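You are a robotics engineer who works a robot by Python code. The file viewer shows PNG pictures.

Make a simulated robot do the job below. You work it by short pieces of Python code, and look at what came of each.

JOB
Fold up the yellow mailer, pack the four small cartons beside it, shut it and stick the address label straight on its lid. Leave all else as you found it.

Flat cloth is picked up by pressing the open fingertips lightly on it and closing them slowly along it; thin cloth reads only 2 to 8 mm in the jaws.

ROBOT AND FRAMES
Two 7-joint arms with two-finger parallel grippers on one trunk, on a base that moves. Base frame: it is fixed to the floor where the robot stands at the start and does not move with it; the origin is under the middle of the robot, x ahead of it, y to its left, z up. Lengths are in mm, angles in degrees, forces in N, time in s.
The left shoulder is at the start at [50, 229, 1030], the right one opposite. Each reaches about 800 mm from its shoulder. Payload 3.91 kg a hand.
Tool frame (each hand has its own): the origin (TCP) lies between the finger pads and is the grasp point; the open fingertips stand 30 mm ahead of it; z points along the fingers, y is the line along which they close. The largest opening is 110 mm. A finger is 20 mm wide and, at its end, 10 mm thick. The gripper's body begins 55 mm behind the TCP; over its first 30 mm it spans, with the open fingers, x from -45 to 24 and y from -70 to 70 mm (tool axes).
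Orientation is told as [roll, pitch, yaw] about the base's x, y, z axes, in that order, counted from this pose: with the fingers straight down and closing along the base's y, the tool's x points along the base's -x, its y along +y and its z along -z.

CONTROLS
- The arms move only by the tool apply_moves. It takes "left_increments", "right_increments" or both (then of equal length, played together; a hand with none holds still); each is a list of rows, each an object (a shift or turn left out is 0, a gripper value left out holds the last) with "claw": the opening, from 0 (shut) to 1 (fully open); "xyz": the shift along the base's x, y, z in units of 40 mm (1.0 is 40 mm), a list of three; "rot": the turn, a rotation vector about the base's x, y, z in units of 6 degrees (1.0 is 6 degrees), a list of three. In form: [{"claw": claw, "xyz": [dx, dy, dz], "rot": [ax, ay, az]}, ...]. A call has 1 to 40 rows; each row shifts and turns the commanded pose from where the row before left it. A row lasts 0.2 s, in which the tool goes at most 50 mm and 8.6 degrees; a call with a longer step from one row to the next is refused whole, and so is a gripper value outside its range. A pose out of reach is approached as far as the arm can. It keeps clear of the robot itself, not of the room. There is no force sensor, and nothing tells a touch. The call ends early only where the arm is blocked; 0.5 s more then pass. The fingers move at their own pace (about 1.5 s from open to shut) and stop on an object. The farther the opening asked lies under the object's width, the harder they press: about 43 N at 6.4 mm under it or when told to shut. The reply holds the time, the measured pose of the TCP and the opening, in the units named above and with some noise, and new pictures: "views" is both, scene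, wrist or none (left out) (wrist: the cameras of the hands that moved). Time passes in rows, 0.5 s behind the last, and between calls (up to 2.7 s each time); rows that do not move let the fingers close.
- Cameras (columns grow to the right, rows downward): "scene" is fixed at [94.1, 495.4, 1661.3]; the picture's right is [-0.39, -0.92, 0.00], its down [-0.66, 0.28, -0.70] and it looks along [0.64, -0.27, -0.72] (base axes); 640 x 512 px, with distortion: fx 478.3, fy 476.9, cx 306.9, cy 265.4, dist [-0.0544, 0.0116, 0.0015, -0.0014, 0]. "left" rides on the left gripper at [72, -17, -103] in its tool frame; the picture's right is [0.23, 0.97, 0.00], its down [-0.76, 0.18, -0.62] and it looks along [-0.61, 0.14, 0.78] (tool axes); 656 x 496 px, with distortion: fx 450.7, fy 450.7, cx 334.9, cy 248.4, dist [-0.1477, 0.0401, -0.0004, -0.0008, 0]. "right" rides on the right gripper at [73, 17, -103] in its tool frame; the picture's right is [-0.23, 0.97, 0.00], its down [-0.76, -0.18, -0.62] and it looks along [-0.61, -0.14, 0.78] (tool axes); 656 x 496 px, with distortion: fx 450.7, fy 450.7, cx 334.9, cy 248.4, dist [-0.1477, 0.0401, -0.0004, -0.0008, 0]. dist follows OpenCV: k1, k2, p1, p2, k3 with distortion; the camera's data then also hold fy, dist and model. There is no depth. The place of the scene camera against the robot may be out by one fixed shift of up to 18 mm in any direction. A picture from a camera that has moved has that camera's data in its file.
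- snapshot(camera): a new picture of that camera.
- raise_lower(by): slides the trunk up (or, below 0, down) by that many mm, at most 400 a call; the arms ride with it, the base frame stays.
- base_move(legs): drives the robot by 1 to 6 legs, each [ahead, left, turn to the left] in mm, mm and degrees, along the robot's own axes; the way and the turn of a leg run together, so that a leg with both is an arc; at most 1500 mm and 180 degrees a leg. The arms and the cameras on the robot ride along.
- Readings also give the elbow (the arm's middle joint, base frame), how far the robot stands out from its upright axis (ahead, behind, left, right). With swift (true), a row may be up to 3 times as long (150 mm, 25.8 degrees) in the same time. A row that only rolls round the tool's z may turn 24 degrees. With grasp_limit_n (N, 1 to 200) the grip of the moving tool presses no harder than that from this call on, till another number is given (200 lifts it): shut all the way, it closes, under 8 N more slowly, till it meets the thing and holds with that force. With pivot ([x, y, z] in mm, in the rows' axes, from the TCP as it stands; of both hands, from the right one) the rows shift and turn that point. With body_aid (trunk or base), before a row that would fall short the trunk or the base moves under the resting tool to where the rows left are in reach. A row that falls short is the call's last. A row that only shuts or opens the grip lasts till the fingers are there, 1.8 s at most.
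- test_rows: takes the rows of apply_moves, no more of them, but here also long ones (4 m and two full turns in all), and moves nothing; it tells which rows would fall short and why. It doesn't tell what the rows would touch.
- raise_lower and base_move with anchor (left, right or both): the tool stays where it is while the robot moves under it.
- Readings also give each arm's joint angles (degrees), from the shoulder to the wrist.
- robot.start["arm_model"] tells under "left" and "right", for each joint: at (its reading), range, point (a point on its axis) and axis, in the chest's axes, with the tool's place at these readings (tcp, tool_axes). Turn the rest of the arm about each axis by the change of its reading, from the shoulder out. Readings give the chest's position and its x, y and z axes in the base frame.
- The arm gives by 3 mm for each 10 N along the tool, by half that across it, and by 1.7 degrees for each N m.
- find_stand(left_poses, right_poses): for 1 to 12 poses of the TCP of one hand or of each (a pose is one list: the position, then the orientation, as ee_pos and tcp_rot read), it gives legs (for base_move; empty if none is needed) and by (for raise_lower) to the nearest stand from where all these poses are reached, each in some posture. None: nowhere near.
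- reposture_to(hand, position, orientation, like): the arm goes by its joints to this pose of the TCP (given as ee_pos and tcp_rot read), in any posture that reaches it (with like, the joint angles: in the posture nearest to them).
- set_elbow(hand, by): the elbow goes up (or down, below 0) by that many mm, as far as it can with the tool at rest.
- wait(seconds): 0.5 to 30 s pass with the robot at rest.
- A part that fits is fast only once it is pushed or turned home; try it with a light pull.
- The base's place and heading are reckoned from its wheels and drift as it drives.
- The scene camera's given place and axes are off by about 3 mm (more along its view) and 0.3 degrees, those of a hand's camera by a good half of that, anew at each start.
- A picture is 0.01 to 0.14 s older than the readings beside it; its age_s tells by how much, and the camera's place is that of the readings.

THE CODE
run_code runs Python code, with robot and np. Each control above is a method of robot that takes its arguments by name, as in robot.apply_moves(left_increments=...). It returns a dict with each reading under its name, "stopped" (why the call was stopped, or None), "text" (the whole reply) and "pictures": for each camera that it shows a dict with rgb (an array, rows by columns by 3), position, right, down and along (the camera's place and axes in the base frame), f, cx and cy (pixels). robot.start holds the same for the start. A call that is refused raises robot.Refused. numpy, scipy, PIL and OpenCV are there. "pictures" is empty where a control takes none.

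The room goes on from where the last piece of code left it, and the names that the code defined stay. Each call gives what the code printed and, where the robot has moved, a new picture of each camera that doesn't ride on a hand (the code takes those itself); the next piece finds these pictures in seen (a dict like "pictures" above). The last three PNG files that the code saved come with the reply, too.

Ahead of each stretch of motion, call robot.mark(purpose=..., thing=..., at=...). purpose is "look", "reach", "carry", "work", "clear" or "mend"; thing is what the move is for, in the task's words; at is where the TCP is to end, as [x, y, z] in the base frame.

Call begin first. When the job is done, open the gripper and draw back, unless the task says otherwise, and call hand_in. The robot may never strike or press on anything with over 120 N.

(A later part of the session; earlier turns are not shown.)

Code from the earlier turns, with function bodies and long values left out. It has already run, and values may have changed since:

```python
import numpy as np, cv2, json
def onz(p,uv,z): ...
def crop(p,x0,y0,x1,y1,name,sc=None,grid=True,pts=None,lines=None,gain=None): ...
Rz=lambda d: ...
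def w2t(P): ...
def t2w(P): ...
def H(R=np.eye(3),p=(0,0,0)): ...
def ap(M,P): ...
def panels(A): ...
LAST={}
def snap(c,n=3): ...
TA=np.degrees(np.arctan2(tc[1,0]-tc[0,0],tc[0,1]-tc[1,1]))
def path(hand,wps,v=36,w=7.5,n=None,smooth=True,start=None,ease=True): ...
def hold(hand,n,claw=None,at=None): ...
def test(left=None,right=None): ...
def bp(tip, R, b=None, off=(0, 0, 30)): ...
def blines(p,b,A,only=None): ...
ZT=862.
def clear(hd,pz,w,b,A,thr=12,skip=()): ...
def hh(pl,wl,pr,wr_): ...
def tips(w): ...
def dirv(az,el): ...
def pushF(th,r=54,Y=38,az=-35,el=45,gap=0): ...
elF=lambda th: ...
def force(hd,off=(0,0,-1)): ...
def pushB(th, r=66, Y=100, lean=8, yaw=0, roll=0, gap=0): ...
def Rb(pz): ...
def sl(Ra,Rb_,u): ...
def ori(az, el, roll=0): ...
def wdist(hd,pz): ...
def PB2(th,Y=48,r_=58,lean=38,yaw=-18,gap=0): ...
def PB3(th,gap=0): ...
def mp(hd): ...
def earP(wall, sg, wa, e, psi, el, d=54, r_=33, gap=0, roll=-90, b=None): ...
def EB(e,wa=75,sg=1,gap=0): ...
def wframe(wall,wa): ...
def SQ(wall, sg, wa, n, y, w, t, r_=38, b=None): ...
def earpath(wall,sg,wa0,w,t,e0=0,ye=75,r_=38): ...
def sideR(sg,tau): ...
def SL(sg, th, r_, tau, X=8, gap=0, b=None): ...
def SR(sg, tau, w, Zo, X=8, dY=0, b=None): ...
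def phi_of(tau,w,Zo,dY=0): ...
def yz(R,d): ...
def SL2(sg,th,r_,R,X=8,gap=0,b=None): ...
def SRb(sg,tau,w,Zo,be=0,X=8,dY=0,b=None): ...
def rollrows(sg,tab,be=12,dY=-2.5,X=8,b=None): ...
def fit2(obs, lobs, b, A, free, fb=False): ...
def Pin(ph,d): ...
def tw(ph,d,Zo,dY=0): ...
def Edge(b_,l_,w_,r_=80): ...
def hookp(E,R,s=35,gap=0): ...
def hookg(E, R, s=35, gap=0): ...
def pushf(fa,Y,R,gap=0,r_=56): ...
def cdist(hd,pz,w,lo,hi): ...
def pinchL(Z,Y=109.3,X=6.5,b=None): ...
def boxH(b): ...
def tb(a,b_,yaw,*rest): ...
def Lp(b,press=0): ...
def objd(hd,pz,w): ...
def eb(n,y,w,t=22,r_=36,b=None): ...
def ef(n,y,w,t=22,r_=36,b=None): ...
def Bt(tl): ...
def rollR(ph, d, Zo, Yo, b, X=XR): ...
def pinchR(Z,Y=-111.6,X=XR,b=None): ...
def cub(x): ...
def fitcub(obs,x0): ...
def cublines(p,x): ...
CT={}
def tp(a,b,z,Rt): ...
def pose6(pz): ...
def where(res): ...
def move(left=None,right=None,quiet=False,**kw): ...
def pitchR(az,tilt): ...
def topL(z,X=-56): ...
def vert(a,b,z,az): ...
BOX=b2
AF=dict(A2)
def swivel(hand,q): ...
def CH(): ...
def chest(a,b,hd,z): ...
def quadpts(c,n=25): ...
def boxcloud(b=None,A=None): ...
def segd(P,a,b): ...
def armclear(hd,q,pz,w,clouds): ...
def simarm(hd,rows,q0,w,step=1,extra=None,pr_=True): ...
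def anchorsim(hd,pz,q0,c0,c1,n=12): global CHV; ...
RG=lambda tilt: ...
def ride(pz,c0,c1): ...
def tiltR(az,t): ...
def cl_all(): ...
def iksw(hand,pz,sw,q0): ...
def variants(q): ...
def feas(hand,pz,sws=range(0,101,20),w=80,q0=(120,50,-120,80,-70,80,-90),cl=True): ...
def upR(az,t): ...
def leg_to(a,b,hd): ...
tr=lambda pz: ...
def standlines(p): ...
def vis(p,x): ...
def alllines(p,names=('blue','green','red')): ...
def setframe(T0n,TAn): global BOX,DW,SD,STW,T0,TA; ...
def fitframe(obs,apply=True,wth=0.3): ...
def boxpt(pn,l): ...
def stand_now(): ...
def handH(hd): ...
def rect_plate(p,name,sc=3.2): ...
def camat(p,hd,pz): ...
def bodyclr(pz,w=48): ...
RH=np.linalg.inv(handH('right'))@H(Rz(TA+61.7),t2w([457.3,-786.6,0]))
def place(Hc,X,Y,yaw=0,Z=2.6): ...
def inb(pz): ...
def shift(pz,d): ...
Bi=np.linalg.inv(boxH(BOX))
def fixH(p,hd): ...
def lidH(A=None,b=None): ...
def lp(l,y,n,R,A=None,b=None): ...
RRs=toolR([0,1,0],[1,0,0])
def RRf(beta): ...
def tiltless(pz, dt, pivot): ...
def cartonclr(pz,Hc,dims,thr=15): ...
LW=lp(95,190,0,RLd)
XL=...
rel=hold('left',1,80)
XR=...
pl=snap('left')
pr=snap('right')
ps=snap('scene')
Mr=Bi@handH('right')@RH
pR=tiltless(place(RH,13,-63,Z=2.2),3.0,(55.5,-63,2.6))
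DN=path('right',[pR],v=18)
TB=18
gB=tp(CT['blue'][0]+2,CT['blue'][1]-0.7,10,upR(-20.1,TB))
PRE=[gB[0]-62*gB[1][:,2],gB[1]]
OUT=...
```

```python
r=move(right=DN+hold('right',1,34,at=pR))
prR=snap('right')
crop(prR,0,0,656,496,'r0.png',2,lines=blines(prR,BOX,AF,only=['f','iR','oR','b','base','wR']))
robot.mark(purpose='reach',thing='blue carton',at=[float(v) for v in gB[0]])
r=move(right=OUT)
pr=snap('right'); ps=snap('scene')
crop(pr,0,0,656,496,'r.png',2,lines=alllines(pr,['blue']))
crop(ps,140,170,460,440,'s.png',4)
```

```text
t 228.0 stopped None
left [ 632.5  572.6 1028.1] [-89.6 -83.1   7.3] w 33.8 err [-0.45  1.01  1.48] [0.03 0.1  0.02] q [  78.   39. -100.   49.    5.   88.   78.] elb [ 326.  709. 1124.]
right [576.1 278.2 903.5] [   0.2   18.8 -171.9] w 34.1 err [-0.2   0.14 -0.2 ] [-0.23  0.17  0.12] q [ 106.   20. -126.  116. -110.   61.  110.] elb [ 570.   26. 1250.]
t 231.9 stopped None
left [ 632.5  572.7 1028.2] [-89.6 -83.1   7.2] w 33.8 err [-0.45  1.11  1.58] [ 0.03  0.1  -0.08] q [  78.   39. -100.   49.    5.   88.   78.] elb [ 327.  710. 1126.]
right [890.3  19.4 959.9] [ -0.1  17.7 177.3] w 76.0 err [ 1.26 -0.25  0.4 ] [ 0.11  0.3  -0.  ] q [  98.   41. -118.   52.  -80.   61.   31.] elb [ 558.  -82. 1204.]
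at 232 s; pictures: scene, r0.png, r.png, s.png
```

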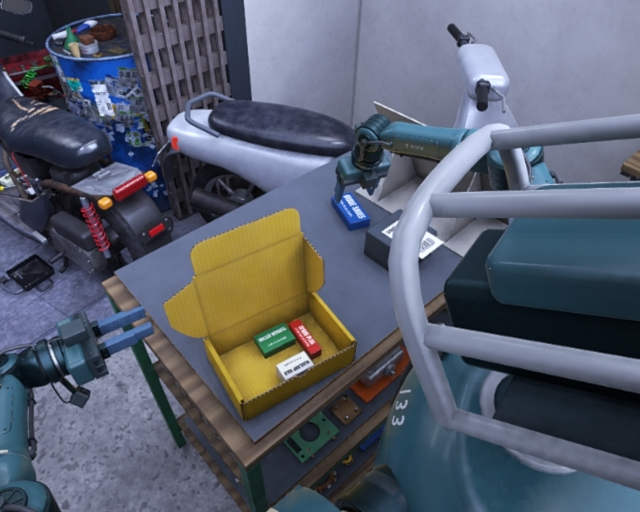

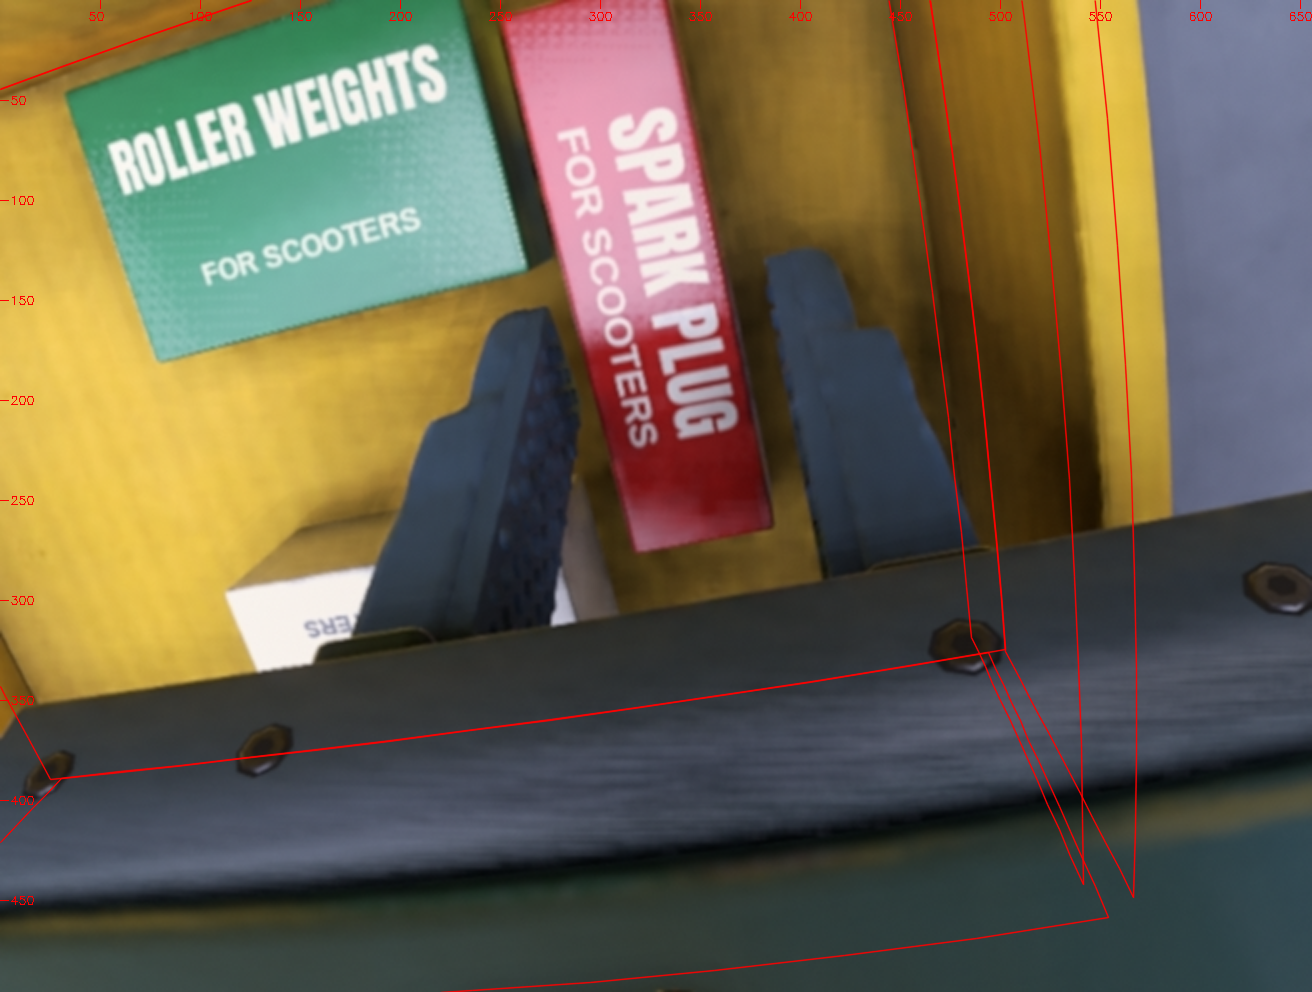

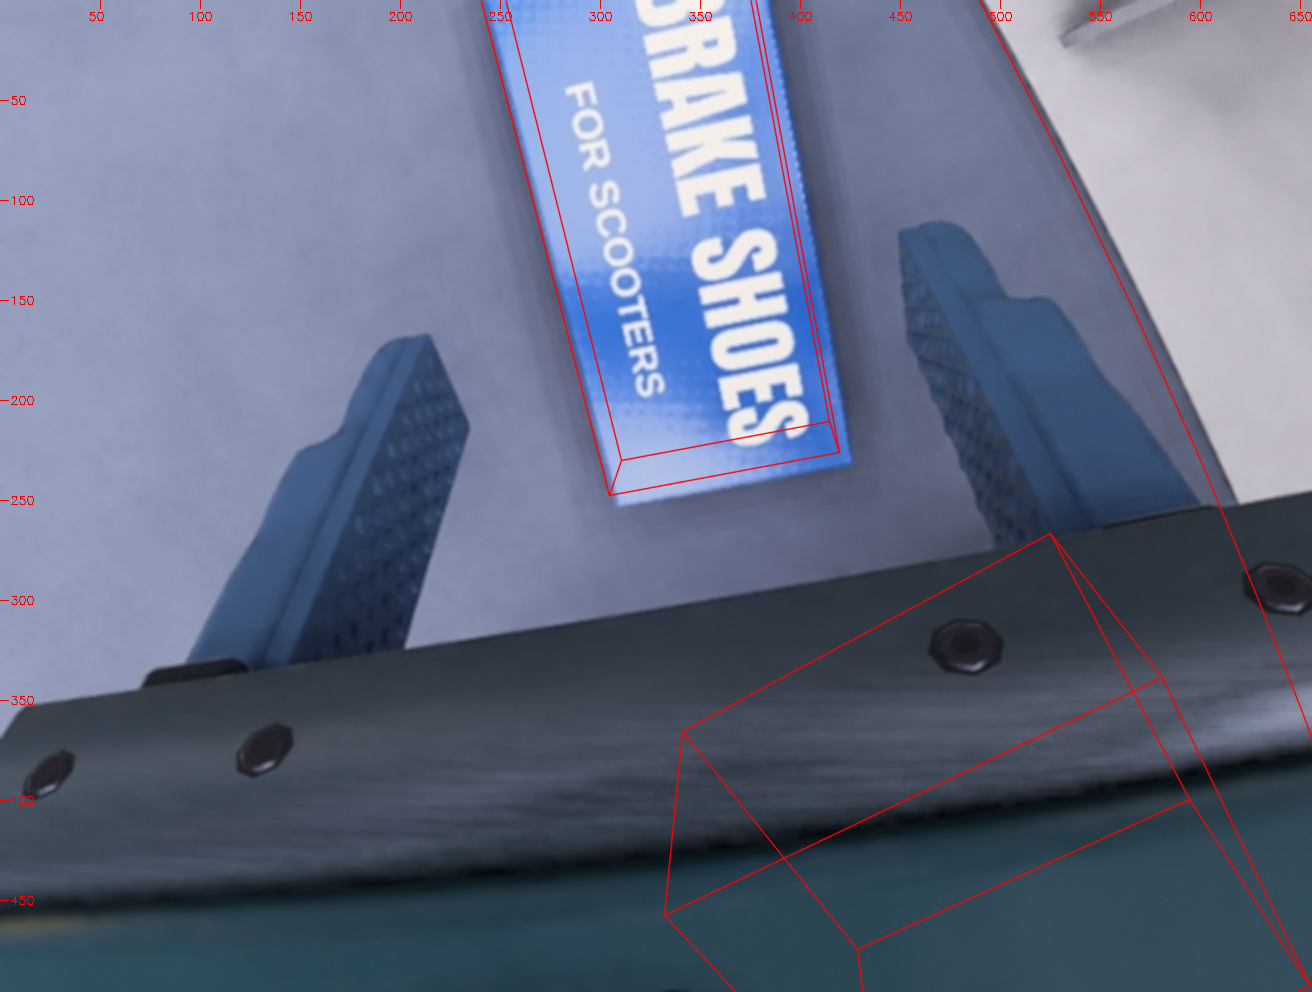

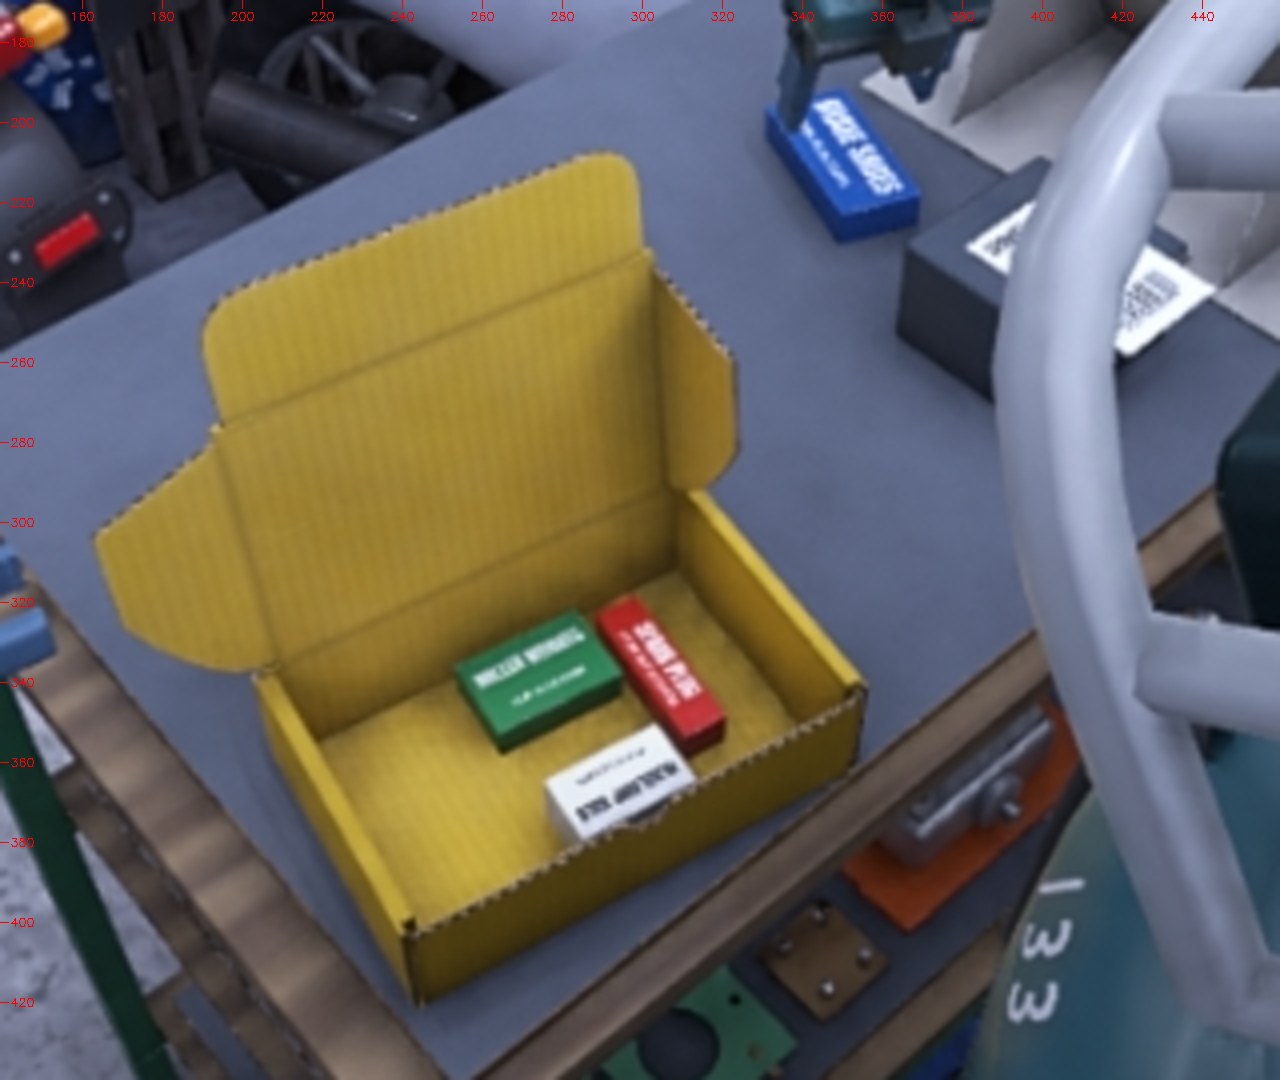

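```python
P4=np.array([w2t(onz(pr,uv,ZT+25)).ravel() for uv in [(308.5,253.5),(426,231),(240,0),(384,0)]]); print(P4.round(1))
d=((P4[2]-P4[0])/np.linalg.norm(P4[2]-P4[0])+(P4[3]-P4[1])/np.linalg.norm(P4[3]-P4[1]))/2; yw=np.degrees(np.arctan2(d[1],d[0])); c=(P4[0]+P4[1])/2+57.3*d; print(c,yw,np.linalg.norm(P4[0]-P4[1]))
CT['blue']=np.array([c[0],c[1],yw,114.5,54.5,25])
gB=tp(c[0]+2*d[0],c[1]+2*d[1],9.5,upR(yw,TB))
D=path('right',[gB],v=24)+hold('right',1,0,at=gB)
r=move(right=D,grasp_limit_n=20)
pr=snap('right'); crop(pr,0,0,656,496,'r.png',2,lines=alllines(pr,['blue']))
BH=np.linalg.inv(handH('right'))@H(Rz(TA+yw),t2w([c[0],c[1],0]))
pB=place(BH,1,55.5,Z=3.0); print(inb(pB).round(1),clear('right',pB,63,BOX,AF,12))
IN=path('right',[[gB[0]-50*gB[1][:,2]+[0,0,12],gB[1]],tp(235,-470,125,upR(-18,TB)),tp(100,-385,135,upR(-14,13)),bp([-58,-195,132],upR(0,9)),bp([-58,-80,128],upR(0,11)),bp([-35,25,118],upR(0,15)),shift(pB,(-8,0,78)),shift(pB,(-3,0,38))],start=gB,v=38)
for q in IN: print(inb(q).round(),clear('right',q,54,BOX,AF,20)[:2],cartonclr(q,BH,(114.5,54.5,25),25))
simarm('right',IN,LAST['right_joint angles'],54,4); t=test(right=IN)
```

```text
[[ 271.4 -501.    25. ]
 [ 252.8 -553.    25. ]
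 [ 377.6 -538.4   25. ]
 [ 345.5 -586.5   25. ]]
[ 316.05 -546.27   25.  ] -19.62500680887873 55.26052073361739
t 234.5 stopped None
left [ 632.6  572.5 1028.1] [-89.6 -83.    7.3] w 33.8 err [-0.35  0.91  1.48] [0.02 0.2  0.02] q [  78.   39. -100.   49.    5.   88.   78.] elb [ 327.  710. 1126.]
right [904.3  17.6 900.6] [  0.1  18.  177.8] w 54.9 err [-0.55  0.22  0.57] [-0.1   0.   -0.04] q [  88.   36. -115.   41.  -78.   56.   24.] elb [ 568.  -54. 1168.]
[ 2.4 55.6 13.1] [(4.9, 'fin-', 'iL'), (4.9, 'fin-', 'sL'), (7.1, 'tip-', 'base'), (7.3, 'tip+', 'base'), (8.5, 'fin-', 'ebL'), (8.5, 'fin-', 'efL'), (9.3, 'body', 'oL'), (9.3, 'body', 'sL'), (9.4, 'body', 'iL'), (9.6, 'tip-', 'TABLE'), (9.7, 'tip+', 'TABLE'), (10.0, 'tip-', 'iL'), (10.2, 'car-', 'iL'), (10.2, 'car-', 'sL'), (11.8, 'body', 'efL'), (11.9, 'fin-', 'oL')]
[ 289. -367.   30.] [] []
[ 279. -365.   64.] [] []
[ 258. -353.   92.] [] []
[ 234. -333.  110.] [] []
[ 207. -312.  123.] [] []
[ 175. -294.  128.] [] []
[ 140. -280.  131.] [] []
[ 106. -267.  134.] [] []
[  71. -253.  135.] [] []
[  36. -239.  135.] [] []
[   1. -227.  134.] [] []
[ -33. -213.  133.] [] []
[ -60. -189.  132.] [] []
[ -63. -153.  131.] [] []
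[ -62. -116.  129.] [] []
[-58. -80. 128.] [] [(23.5, 'wR')]
[-52. -44. 126.] [] []
[-44.  -8. 123.] [] []
[-34.  27. 117.] [] []
[-12.  52. 101.] [] [(22.4, 'f')]
[-1. 56. 68.] [(14.5, 'tip-', 'iL'), (14.5, 'tip-', 'sL')] [(16.1, 'f'), (19.8, 'b')]
[-1. 56. 51.] [(10.2, 'fin-', 'iL'), (10.2, 'fin-', 'sL')] [(16.0, 'f'), (18.6, 'b')]
0 [ 316. -546.   30.] [  91.   37. -116.   44.  -79.   57.   26.] 0.0 sw 66 d 579 {'stand': (52, 'tip+'), 'disp': (38, 'body'), 'box': (219, 'wrist')}
4 [ 244. -478.  123.] [ 110.   50. -119.   82.  -89.   66.   49.] 0.0 sw 71 d 486 {'stand': (136, 'elb'), 'disp': (51, 'tip+'), 'box': (142, 'body')}
8 [ 120. -398.  135.] [ 119.   58. -120.  114.  -91.   74.   67.] 0.0 sw 75 d 366 {'stand': (158, 'elb'), 'disp': (70, 'tip+'), 'box': (82, 'body')}
12 [   2. -312.  132.] [ 121.   54. -117.  136.  -87.   76.   87.] 0.0 sw 73 d 264 {'stand': (167, 'elb'), 'disp': (141, 'tip+'), 'box': (70, 'tip-')}
16 [  35. -170.  126.] [ 115.   22. -110.  121.  -87.   73.  105.] 0.0 sw 65 d 334 {'stand': (233, 'elb'), 'disp': (266, 'tip+'), 'box': (56, 'tip+')}
20 [101. -81.  68.] [ 106.    3. -114.   99.  -95.   69.  106.] 0.0 sw 62 d 428 {'stand': (297, 'elb'), 'disp': (280, 'elb'), 'box': (22, 'tip-')}
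21 [102. -81.  51.] [ 105.    2. -116.   98.  -97.   68.  107.] 0.0 sw 62 d 430 {'stand': (296, 'elb'), 'disp': (273, 'elb'), 'box': (18, 'fin-')}
min {'stand': (52, 'tip+', 0), 'disp': (38, 'body', 0), 'box': (18, 'fin-', 21)} maxerr 0.0
22 rows: every row is in reach
at 235 s; pictures: scene, r.png
```

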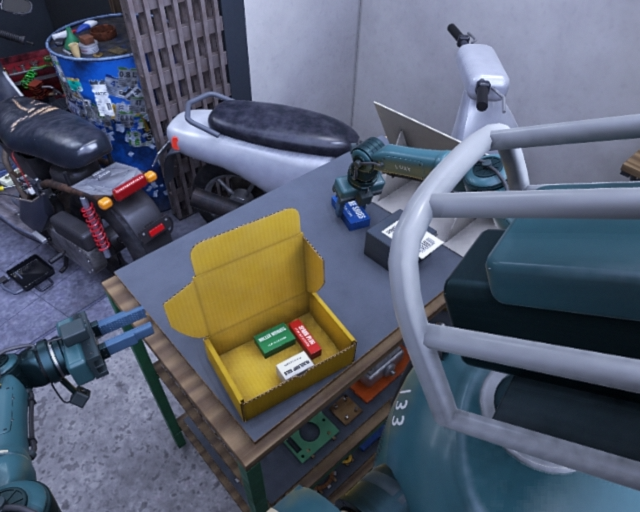

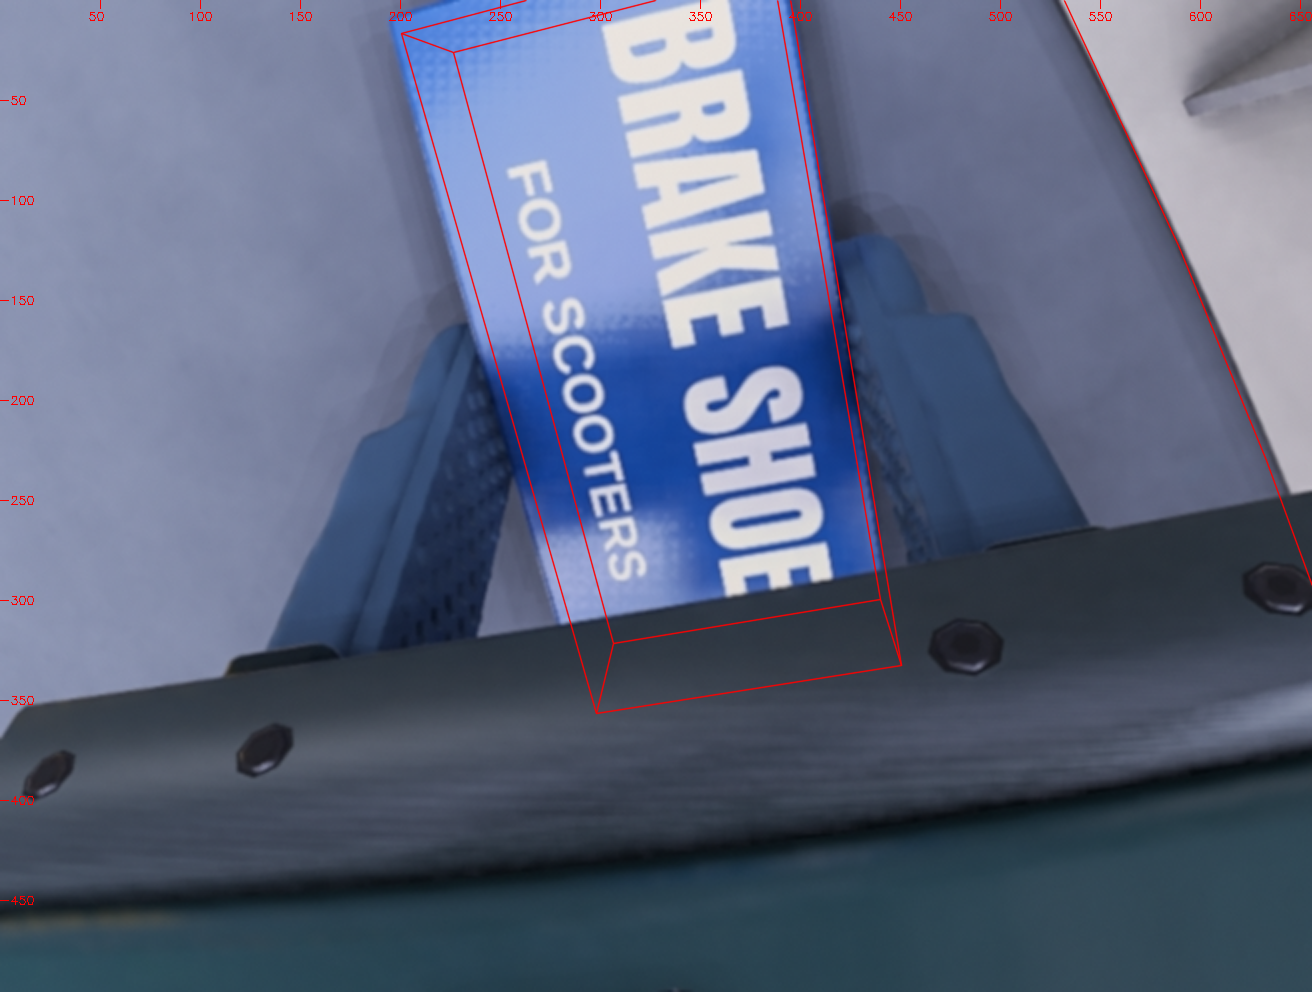

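```python
robot.mark(purpose='carry',thing='blue carton',at=[float(v) for v in pB[0]])
r=move(right=IN)
pr=snap('right'); ps=snap('scene')
crop(pr,0,0,656,496,'r.png',2,lines=blines(pr,BOX,AF,only=['f','iR','iL','oL','b','base']))
crop(ps,140,170,460,440,'s.png',4)
```

```text
t 239.4 stopped None
left [ 632.7  572.6 1028.3] [-89.6 -83.    7.3] w 33.8 err [-0.25  1.01  1.68] [0.02 0.2  0.02] q [  78.   39. -100.   50.    5.   88.   78.] elb [ 326.  712. 1126.]
right [560.1 395.5 941.4] [   0.2   17.7 -172.6] w 54.9 err [ 1.12 -0.33 -0.2 ] [-0.13  0.28 -0.3 ] q [ 107.    1. -118.   98.  -94.   65.  106.] elb [ 553.  128. 1260.]
at 239 s; pictures: scene, r.png, s.png
```

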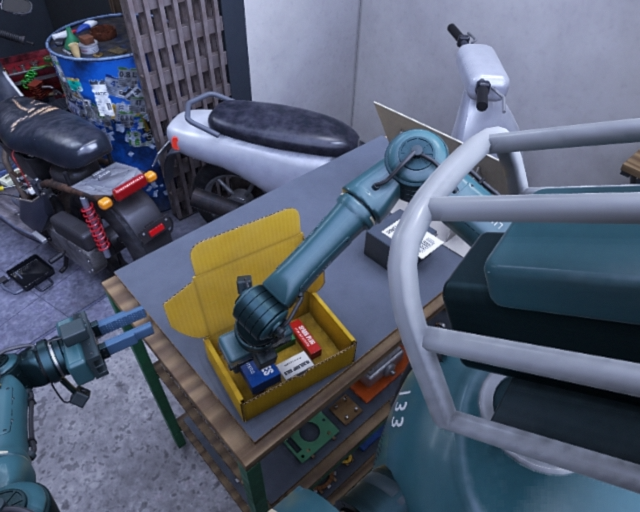

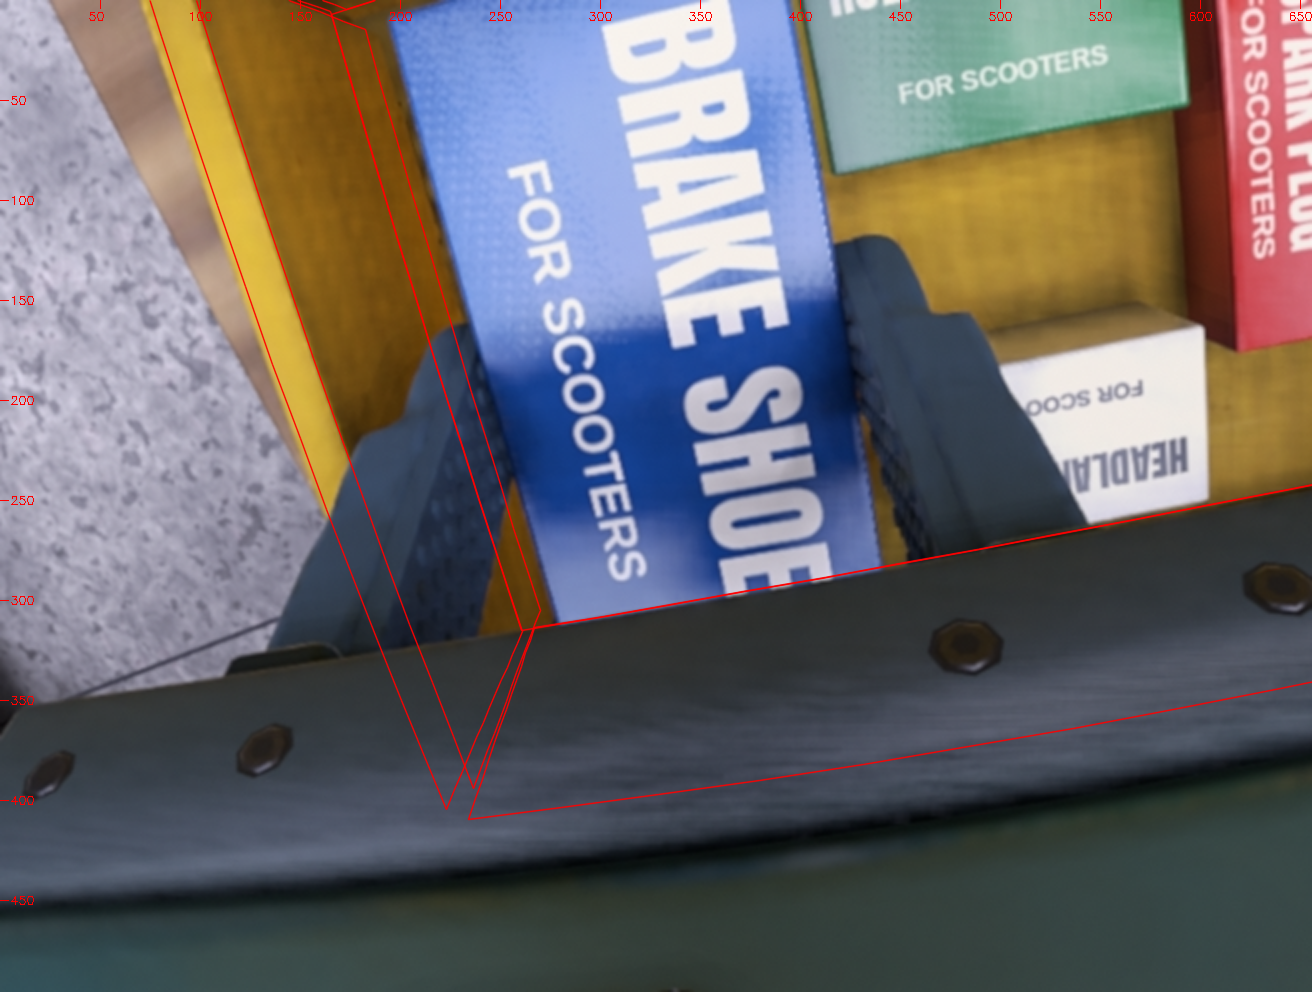

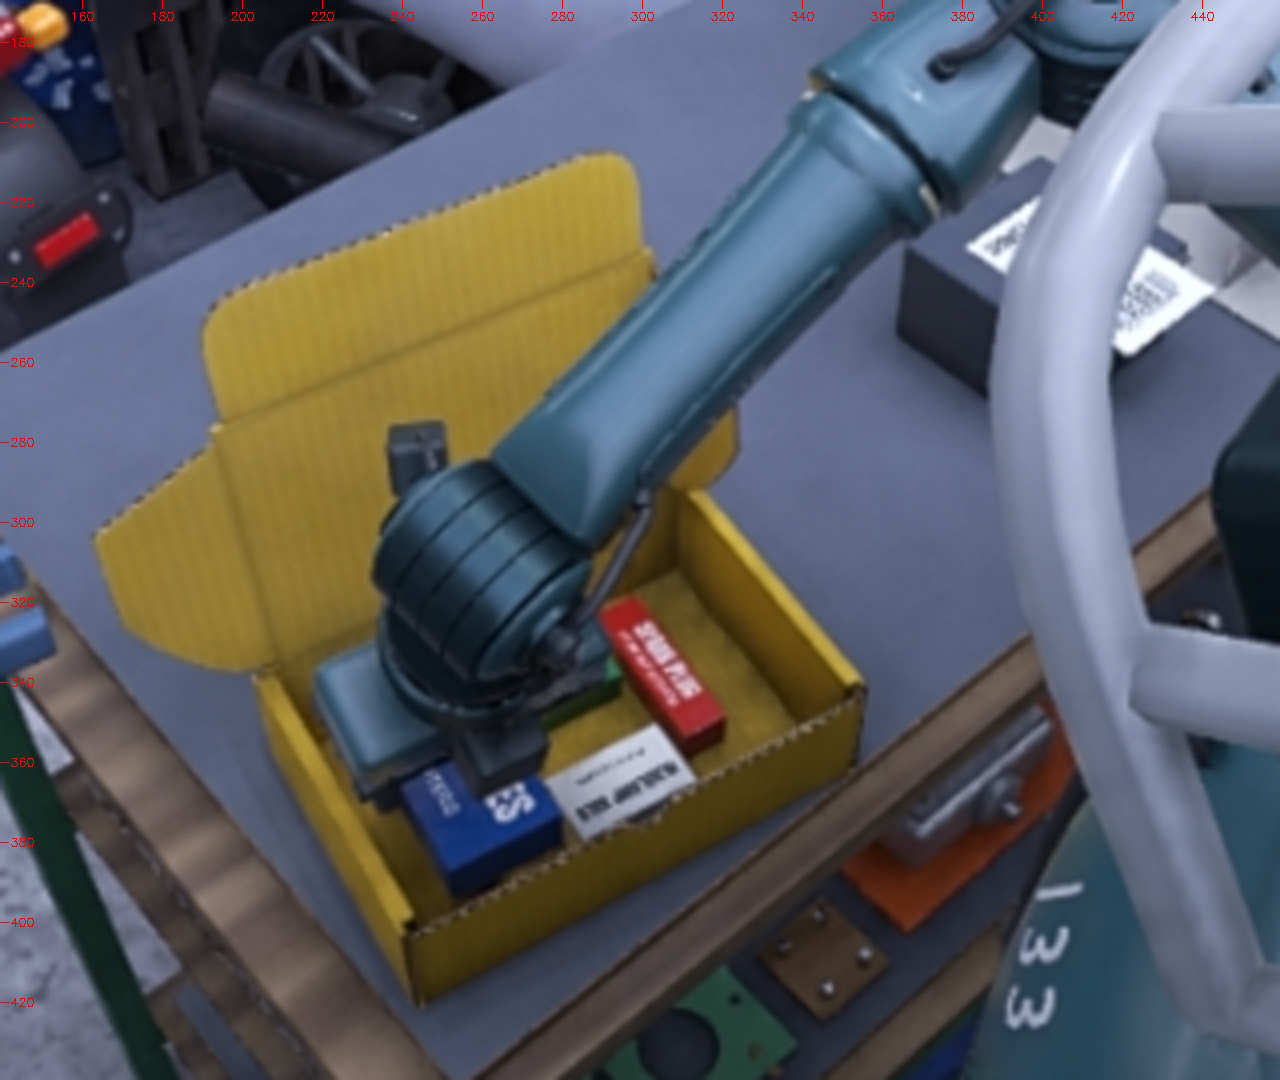

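```python
zb=(Bi@handH('right')@BH)[2,3]; print(zb)
print('green',[ap(Bi,onz(pr,uv,ZT+2.6+18.5).ravel()).round(1).tolist() for uv in [(417,87),(403,5),(594,52)]])
print('blue',[ap(Bi,onz(pr,uv,ZT+zb+25.5).ravel()).round(1).tolist() for uv in [(392.5,0),(441,282),(194.5,13),(278,311)]])
print('left wall top',[ap(Bi,onz(pr,uv,ZT+70.5).ravel()).round(1).tolist() for uv in [(96,0),(175,228),(70,0),(160,258)]])
prB=pr
print('right wall top (red pic)',[ap(Bi,onz(prR,uv,ZT+70.5).ravel()).round(1).tolist() for uv in [(525,0),(551,263),(566,0),(586,256)]])
```

```text
40.75992955704443
green [[18.1, 21.6, 21.1], [48.0, 21.2, 21.1], [18.2, -46.7, 21.1]]
blue [[44.3, 28.3, 66.3], [-41.3, 28.6, 66.3], [54.5, 82.8, 66.3], [-41.4, 84.2, 66.3]]
left wall top [[65.2, 108.4, 70.5], [-4.5, 107.4, 70.5], [67.6, 116.2, 70.5], [-13.2, 116.2, 70.5]]
right wall top (red pic) [[36.6, -110.9, 70.5], [-17.6, -111.6, 70.5], [35.3, -118.7, 70.5], [-17.4, -119.6, 70.5]]
at 239 s; pictures: none, as the robot has not moved
```

```python
pB=place(BH,1,55.3,Z=2.8)
DN=path('right',[pB],v=18)
RA=lp(166,-135,0,RRs)
Rend=panels(AF)['lid'][0][:3,:3]@RRs; R0=upR(0,12)
OUT=path('right',[shift(pB,(-4,0,45)),bp([-15,45,105],upR(0,15)),bp([-40,-40,150],sl(R0,Rend,0.15)),bp([-25,-140,195],sl(R0,Rend,0.5)),bp([45,-170,228],sl(R0,Rend,0.82)),RA],start=pB,v=38,w=8)
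OUT[6][2]=34
for q in OUT: print(inb(q).round(),clear('right',q,62,BOX,AF,25)[:2])
simarm('right',DN+OUT,LAST['right_joint angles'],54,3); t=test(right=DN+OUT)
```

```text
[ 1. 55. 34.] [(5.6, 'fin-', 'iL'), (5.6, 'fin-', 'sL')]
[-4. 54. 71.] [(11.7, 'tip-', 'iL'), (11.7, 'tip-', 'sL')]
[-15.  45. 106.] []
[-26.  18. 127.] []
[-35. -14. 140.] []
[-40. -46. 153.] []
[-41. -72. 163.] []
[-39. -96. 173.] []
[ -35. -118.  182.] []
[ -29. -134.  190.] []
[ -21. -144.  199.] []
[  -9. -152.  208.] []
[   8. -160.  216.] []
[  27. -167.  223.] []
[  45. -170.  228.] []
[  64. -163.  231.] []
[  85. -145.  234.] []
[  95. -135.  235.] []
0 [102. -81.  44.] [ 107.    1. -119.   98.  -95.   65.  107.] 0.0 sw 58 d 430 {'stand': (305, 'elb'), 'disp': (282, 'elb'), 'box': (17, 'fin-')}
3 [105. -81.  13.] [ 103.   -1. -121.   96.  -99.   62.  108.] 0.0 sw 58 d 437 {'stand': (304, 'elb'), 'disp': (267, 'elb'), 'box': (10, 'body')}
6 [ 85. -89. 106.] [ 113.    6. -112.  102.  -87.   69.  103.] 0.0 sw 60 d 413 {'stand': (298, 'elb'), 'disp': (305, 'elb'), 'box': (45, 'cam')}
9 [  45. -174.  153.] [ 121.   33. -112.  131.  -98.   62.   99.] 0.0 sw 65 d 289 {'stand': (211, 'elb'), 'disp': (266, 'fin+'), 'box': (55, 'tip+')}
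11 [  38. -224.  173.] [ 123.   56. -117.  142. -107.   52.   82.] 2.1 sw 73 d 236 {'stand': (172, 'elb'), 'disp': (215, 'body'), 'box': (44, 'tip+')}
12 [  39. -246.  182.] [ 127.   66. -122.  142. -103.   44.   65.] 8.8 sw 77 d 236 {'stand': (181, 'elb'), 'disp': (192, 'body'), 'box': (49, 'tip+')}
13 [  42. -263.  190.] [ 129.   77. -126.  142.  -98.   38.   47.] 6.2 sw 82 d 236 {'stand': (198, 'elb'), 'disp': (172, 'body'), 'box': (54, 'tip+')}
15 [  59. -284.  208.] [ 126.   87. -127.  136.  -74.   29.    5.] 0.0 sw 88 d 264 {'stand': (183, 'fore'), 'disp': (143, 'body'), 'box': (58, 'tip+')}
18 [ 109. -311.  228.] [ 108.   81. -118.  113.   -8.   37.  -75.] 0.0 sw 82 d 368 {'stand': (105, 'fore'), 'disp': (123, 'body'), 'box': (65, 'tip-')}
21 [ 164. -285.  235.] [  92.   63. -108.   91.   12.   56. -103.] 0.0 sw 77 d 457 {'stand': (82, 'fore'), 'disp': (104, 'wr'), 'box': (38, 'tip-')}
min {'stand': (82, 'fore', 20), 'disp': (104, 'wr', 21), 'box': (10, 'body', 3)} maxerr 8.8
22 rows: every row is in reach
at 239 s; pictures: scene
```

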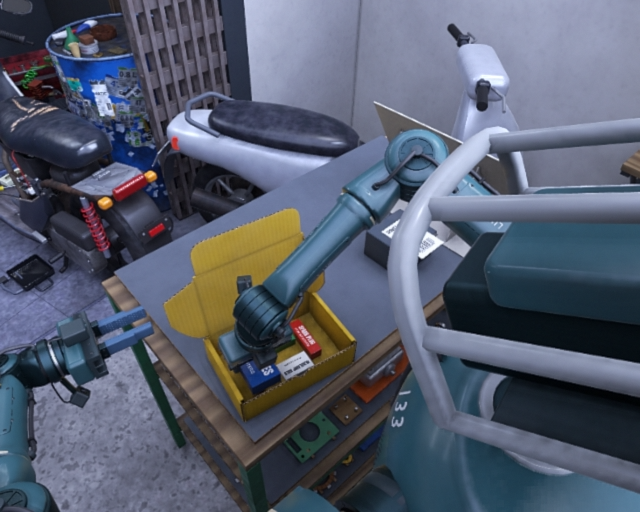

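```python
R0=upR(0,6)
OUT=path('right',[shift(pB,(-4,0,45)),bp([-17,42,112],upR(0,12)),bp([-12,-20,200],sl(R0,Rend,0.14)),bp([25,-105,243],sl(R0,Rend,0.45)),bp([62,-150,243],sl(R0,Rend,0.78)),RA],start=pB,v=38,w=8)
OUT[5][2]=34
for q in OUT: print(inb(q).round(),clear('right',q,50,BOX,AF,30)[:2])
simarm('right',DN+OUT,LAST['right_joint angles'],50,2); t=test(right=DN+OUT)
```

```text
[ 1. 56. 33.] [(11.6, 'fin-', 'iL'), (11.6, 'fin-', 'sL')]
[-5. 54. 70.] [(17.8, 'tip-', 'iL'), (17.8, 'tip-', 'sL')]
[-16.  45. 105.] []
[-17.  30. 139.] []
[-16.  10. 169.] []
[-13. -15. 196.] []
[ -7. -37. 211.] []
[  1. -58. 224.] []
[ 10. -79. 234.] [(26.7, 'tip+', 'wR')]
[ 20. -96. 241.] []
[  28. -110.  244.] []
[  36. -123.  245.] []
[  43. -135.  245.] []
[  51. -145.  244.] []
[  59. -150.  243.] []
[  69. -149.  242.] []
[  79. -146.  240.] []
[  90. -139.  237.] []
[  95. -135.  235.] []
0 [102. -81.  44.] [ 107.    1. -119.   98.  -95.   65.  107.] 0.0 sw 58 d 430 {'stand': (305, 'elb'), 'disp': (282, 'elb'), 'box': (19, 'fin-')}
2 [104. -81.  19.] [ 104.   -0. -121.   96.  -98.   63.  108.] 0.0 sw 58 d 436 {'stand': (304, 'elb'), 'disp': (269, 'elb'), 'box': (16, 'body')}
4 [103. -81.  33.] [ 105.    0. -120.   97.  -96.   64.  108.] 0.0 sw 58 d 433 {'stand': (305, 'elb'), 'disp': (277, 'elb'), 'box': (19, 'fin-')}
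6 [ 85. -89. 105.] [ 112.    6. -112.  101.  -85.   70.  101.] 0.0 sw 61 d 419 {'stand': (294, 'elb'), 'disp': (300, 'elb'), 'box': (39, 'cam')}
8 [  79. -123.  169.] [ 117.   19. -107.  110.  -82.   70.   92.] 0.0 sw 64 d 383 {'stand': (255, 'elb'), 'disp': (316, 'elb'), 'box': (52, 'cam')}
10 [  80. -171.  211.] [ 120.   36. -103.  120.  -83.   67.   80.] 0.0 sw 71 d 340 {'stand': (203, 'elb'), 'disp': (292, 'tip+'), 'box': (46, 'tip+')}
12 [  90. -215.  234.] [ 119.   53. -102.  127.  -87.   58.   63.] 0.0 sw 80 d 309 {'stand': (164, 'elb'), 'disp': (248, 'body'), 'box': (27, 'tip+')}
14 [ 102. -249.  244.] [ 114.   68. -101.  128.  -83.   46.   39.] 0.0 sw 87 d 304 {'stand': (161, 'elb'), 'disp': (210, 'body'), 'box': (39, 'tip+')}
16 [ 113. -276.  245.] [104.  77. -98. 124. -65.  35.   2.] 0.0 sw 90 d 323 {'stand': (162, 'fore'), 'disp': (177, 'body'), 'box': (52, 'tip+')}
18 [ 126. -293.  243.] [ 89.  78. -90. 115. -33.  34. -44.] 0.0 sw 89 d 362 {'stand': (123, 'fore'), 'disp': (152, 'body'), 'box': (55, 'tip+')}
20 [ 146. -293.  240.] [ 76.  72. -82. 102. -11.  44. -76.] 0.0 sw 89 d 414 {'stand': (89, 'fore'), 'disp': (129, 'body'), 'box': (47, 'tip+')}
22 [ 164. -285.  235.] [ 70.  64. -78.  91.  -5.  55. -90.] 0.0 sw 91 d 457 {'stand': (78, 'fore'), 'disp': (104, 'wr'), 'box': (38, 'tip-')}
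min {'stand': (78, 'fore', 22), 'disp': (104, 'wr', 22), 'box': (10, 'body', 3)} maxerr 0.0
23 rows: every row is in reach
at 239 s; pictures: scene
```

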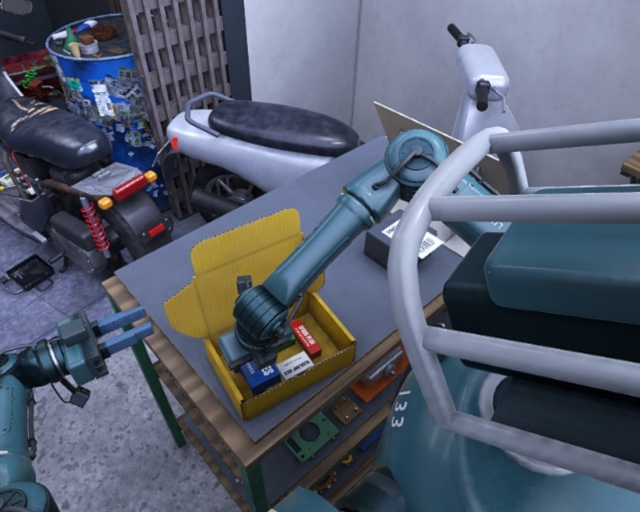

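```python
r=move(right=DN+hold('right',1,62,at=pB))
pr=snap('right'); crop(pr,0,0,656,496,'r0.png',1)
robot.mark(purpose='reach',thing='mailer lid (hold it by the tuck flap)',at=[float(v) for v in lp(166,-40,0,RRs)[0]])
r=move(right=OUT)
pl=snap('left'); pr=snap('right'); ps=snap('scene')
crop(pr,0,0,656,496,'r.png',2,lines=blines(pr,BOX,AF,only=['f','iR','oR','oL','lid','tk','wR','wL']))
crop(ps,100,150,420,440,'s.png',4)
```

```text
t 240.7 stopped None
left [ 632.6  572.5 1028.1] [-89.6 -83.    7.3] w 33.8 err [-0.35  0.91  1.48] [0.02 0.2  0.02] q [  78.   39. -100.   50.    5.   88.   78.] elb [ 326.  712. 1126.]
right [563.2 396.9 903.1] [   0.2   17.7 -172.6] w 61.6 err [ 1.22  0.87 -0.3 ] [-0.13  0.28 -0.3 ] q [ 103.   -1. -121.   95.  -98.   63.  108.] elb [ 555.  135. 1239.]
t 245.0 stopped None
left [ 632.5  572.6 1028.1] [-89.6 -83.    7.3] w 33.8 err [-0.45  1.01  1.48] [0.02 0.2  0.02] q [  78.   39. -100.   49.    5.   88.   78.] elb [ 329.  712. 1125.]
right [ 692.1  191.  1097.9] [ -91.1   83.2 -173.5] w 33.6 err [-0.61 -0.16  0.78] [ 0.13  0.01 -0.08] q [ 72.  64. -80.  91.  -3.  55. -92.] elb [ 486. -185. 1136.]
at 245 s; pictures: scene, r0.png, r.png, s.png
```

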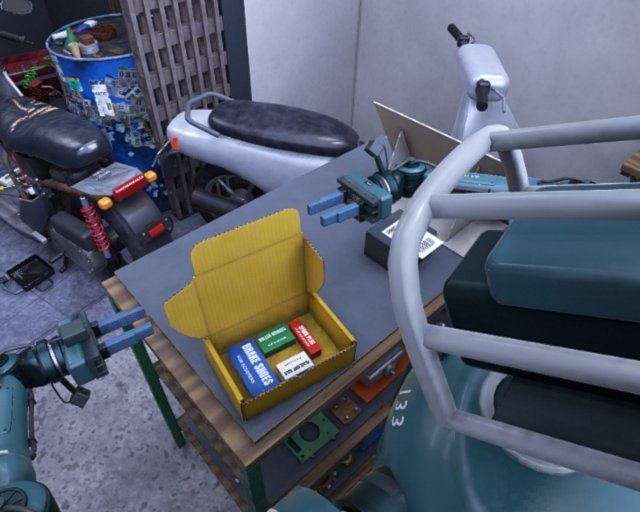

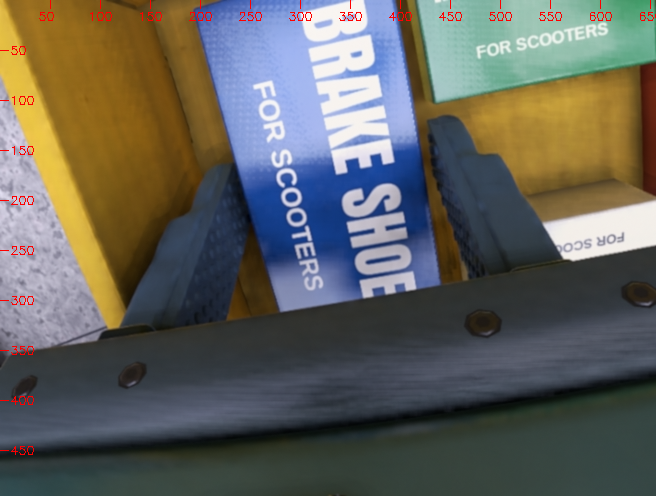

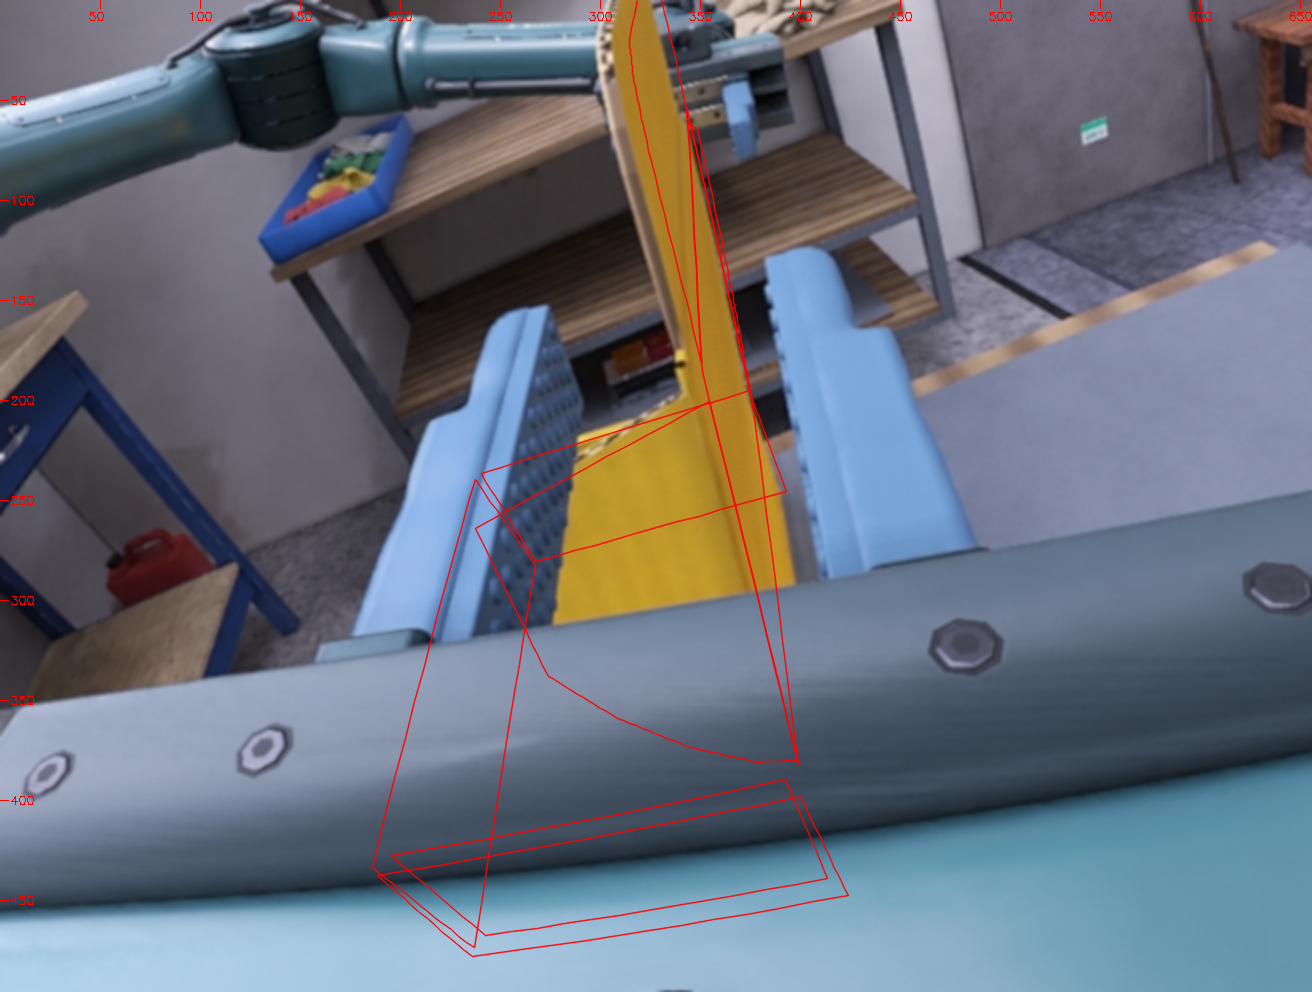

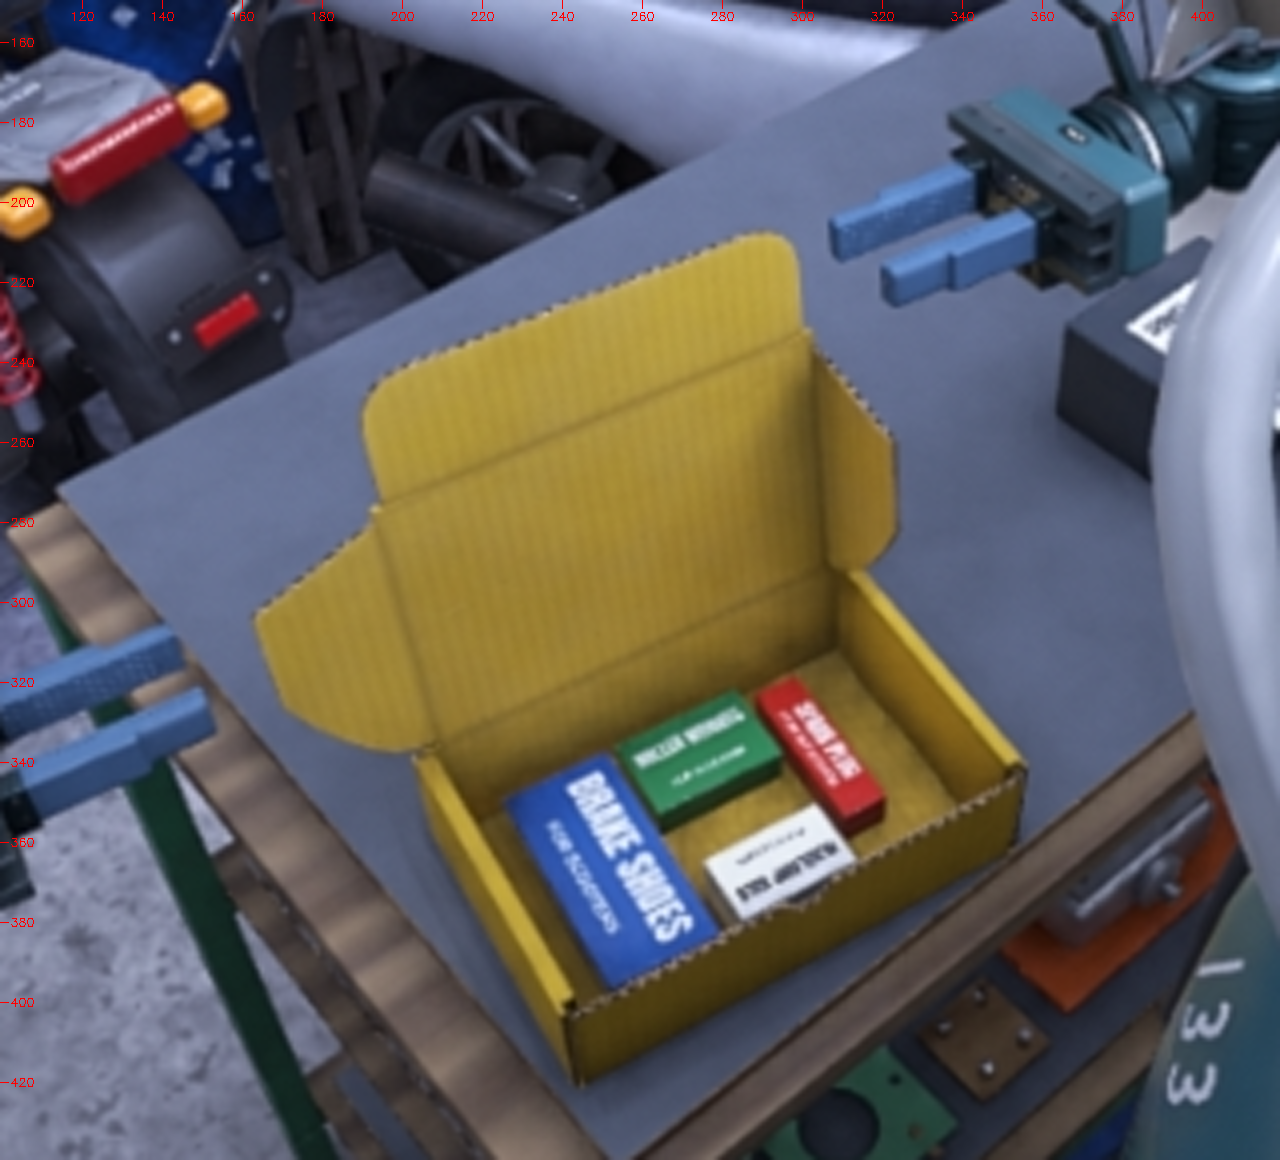

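```python
crop(pr,270,0,420,300,'r.png',4)
crop(pl,240,0,390,250,'l.png',5)
crop(ps,150,195,340,350,'s.png',7)
```

```text
at 245 s; pictures: r.png, l.png, s.png
```

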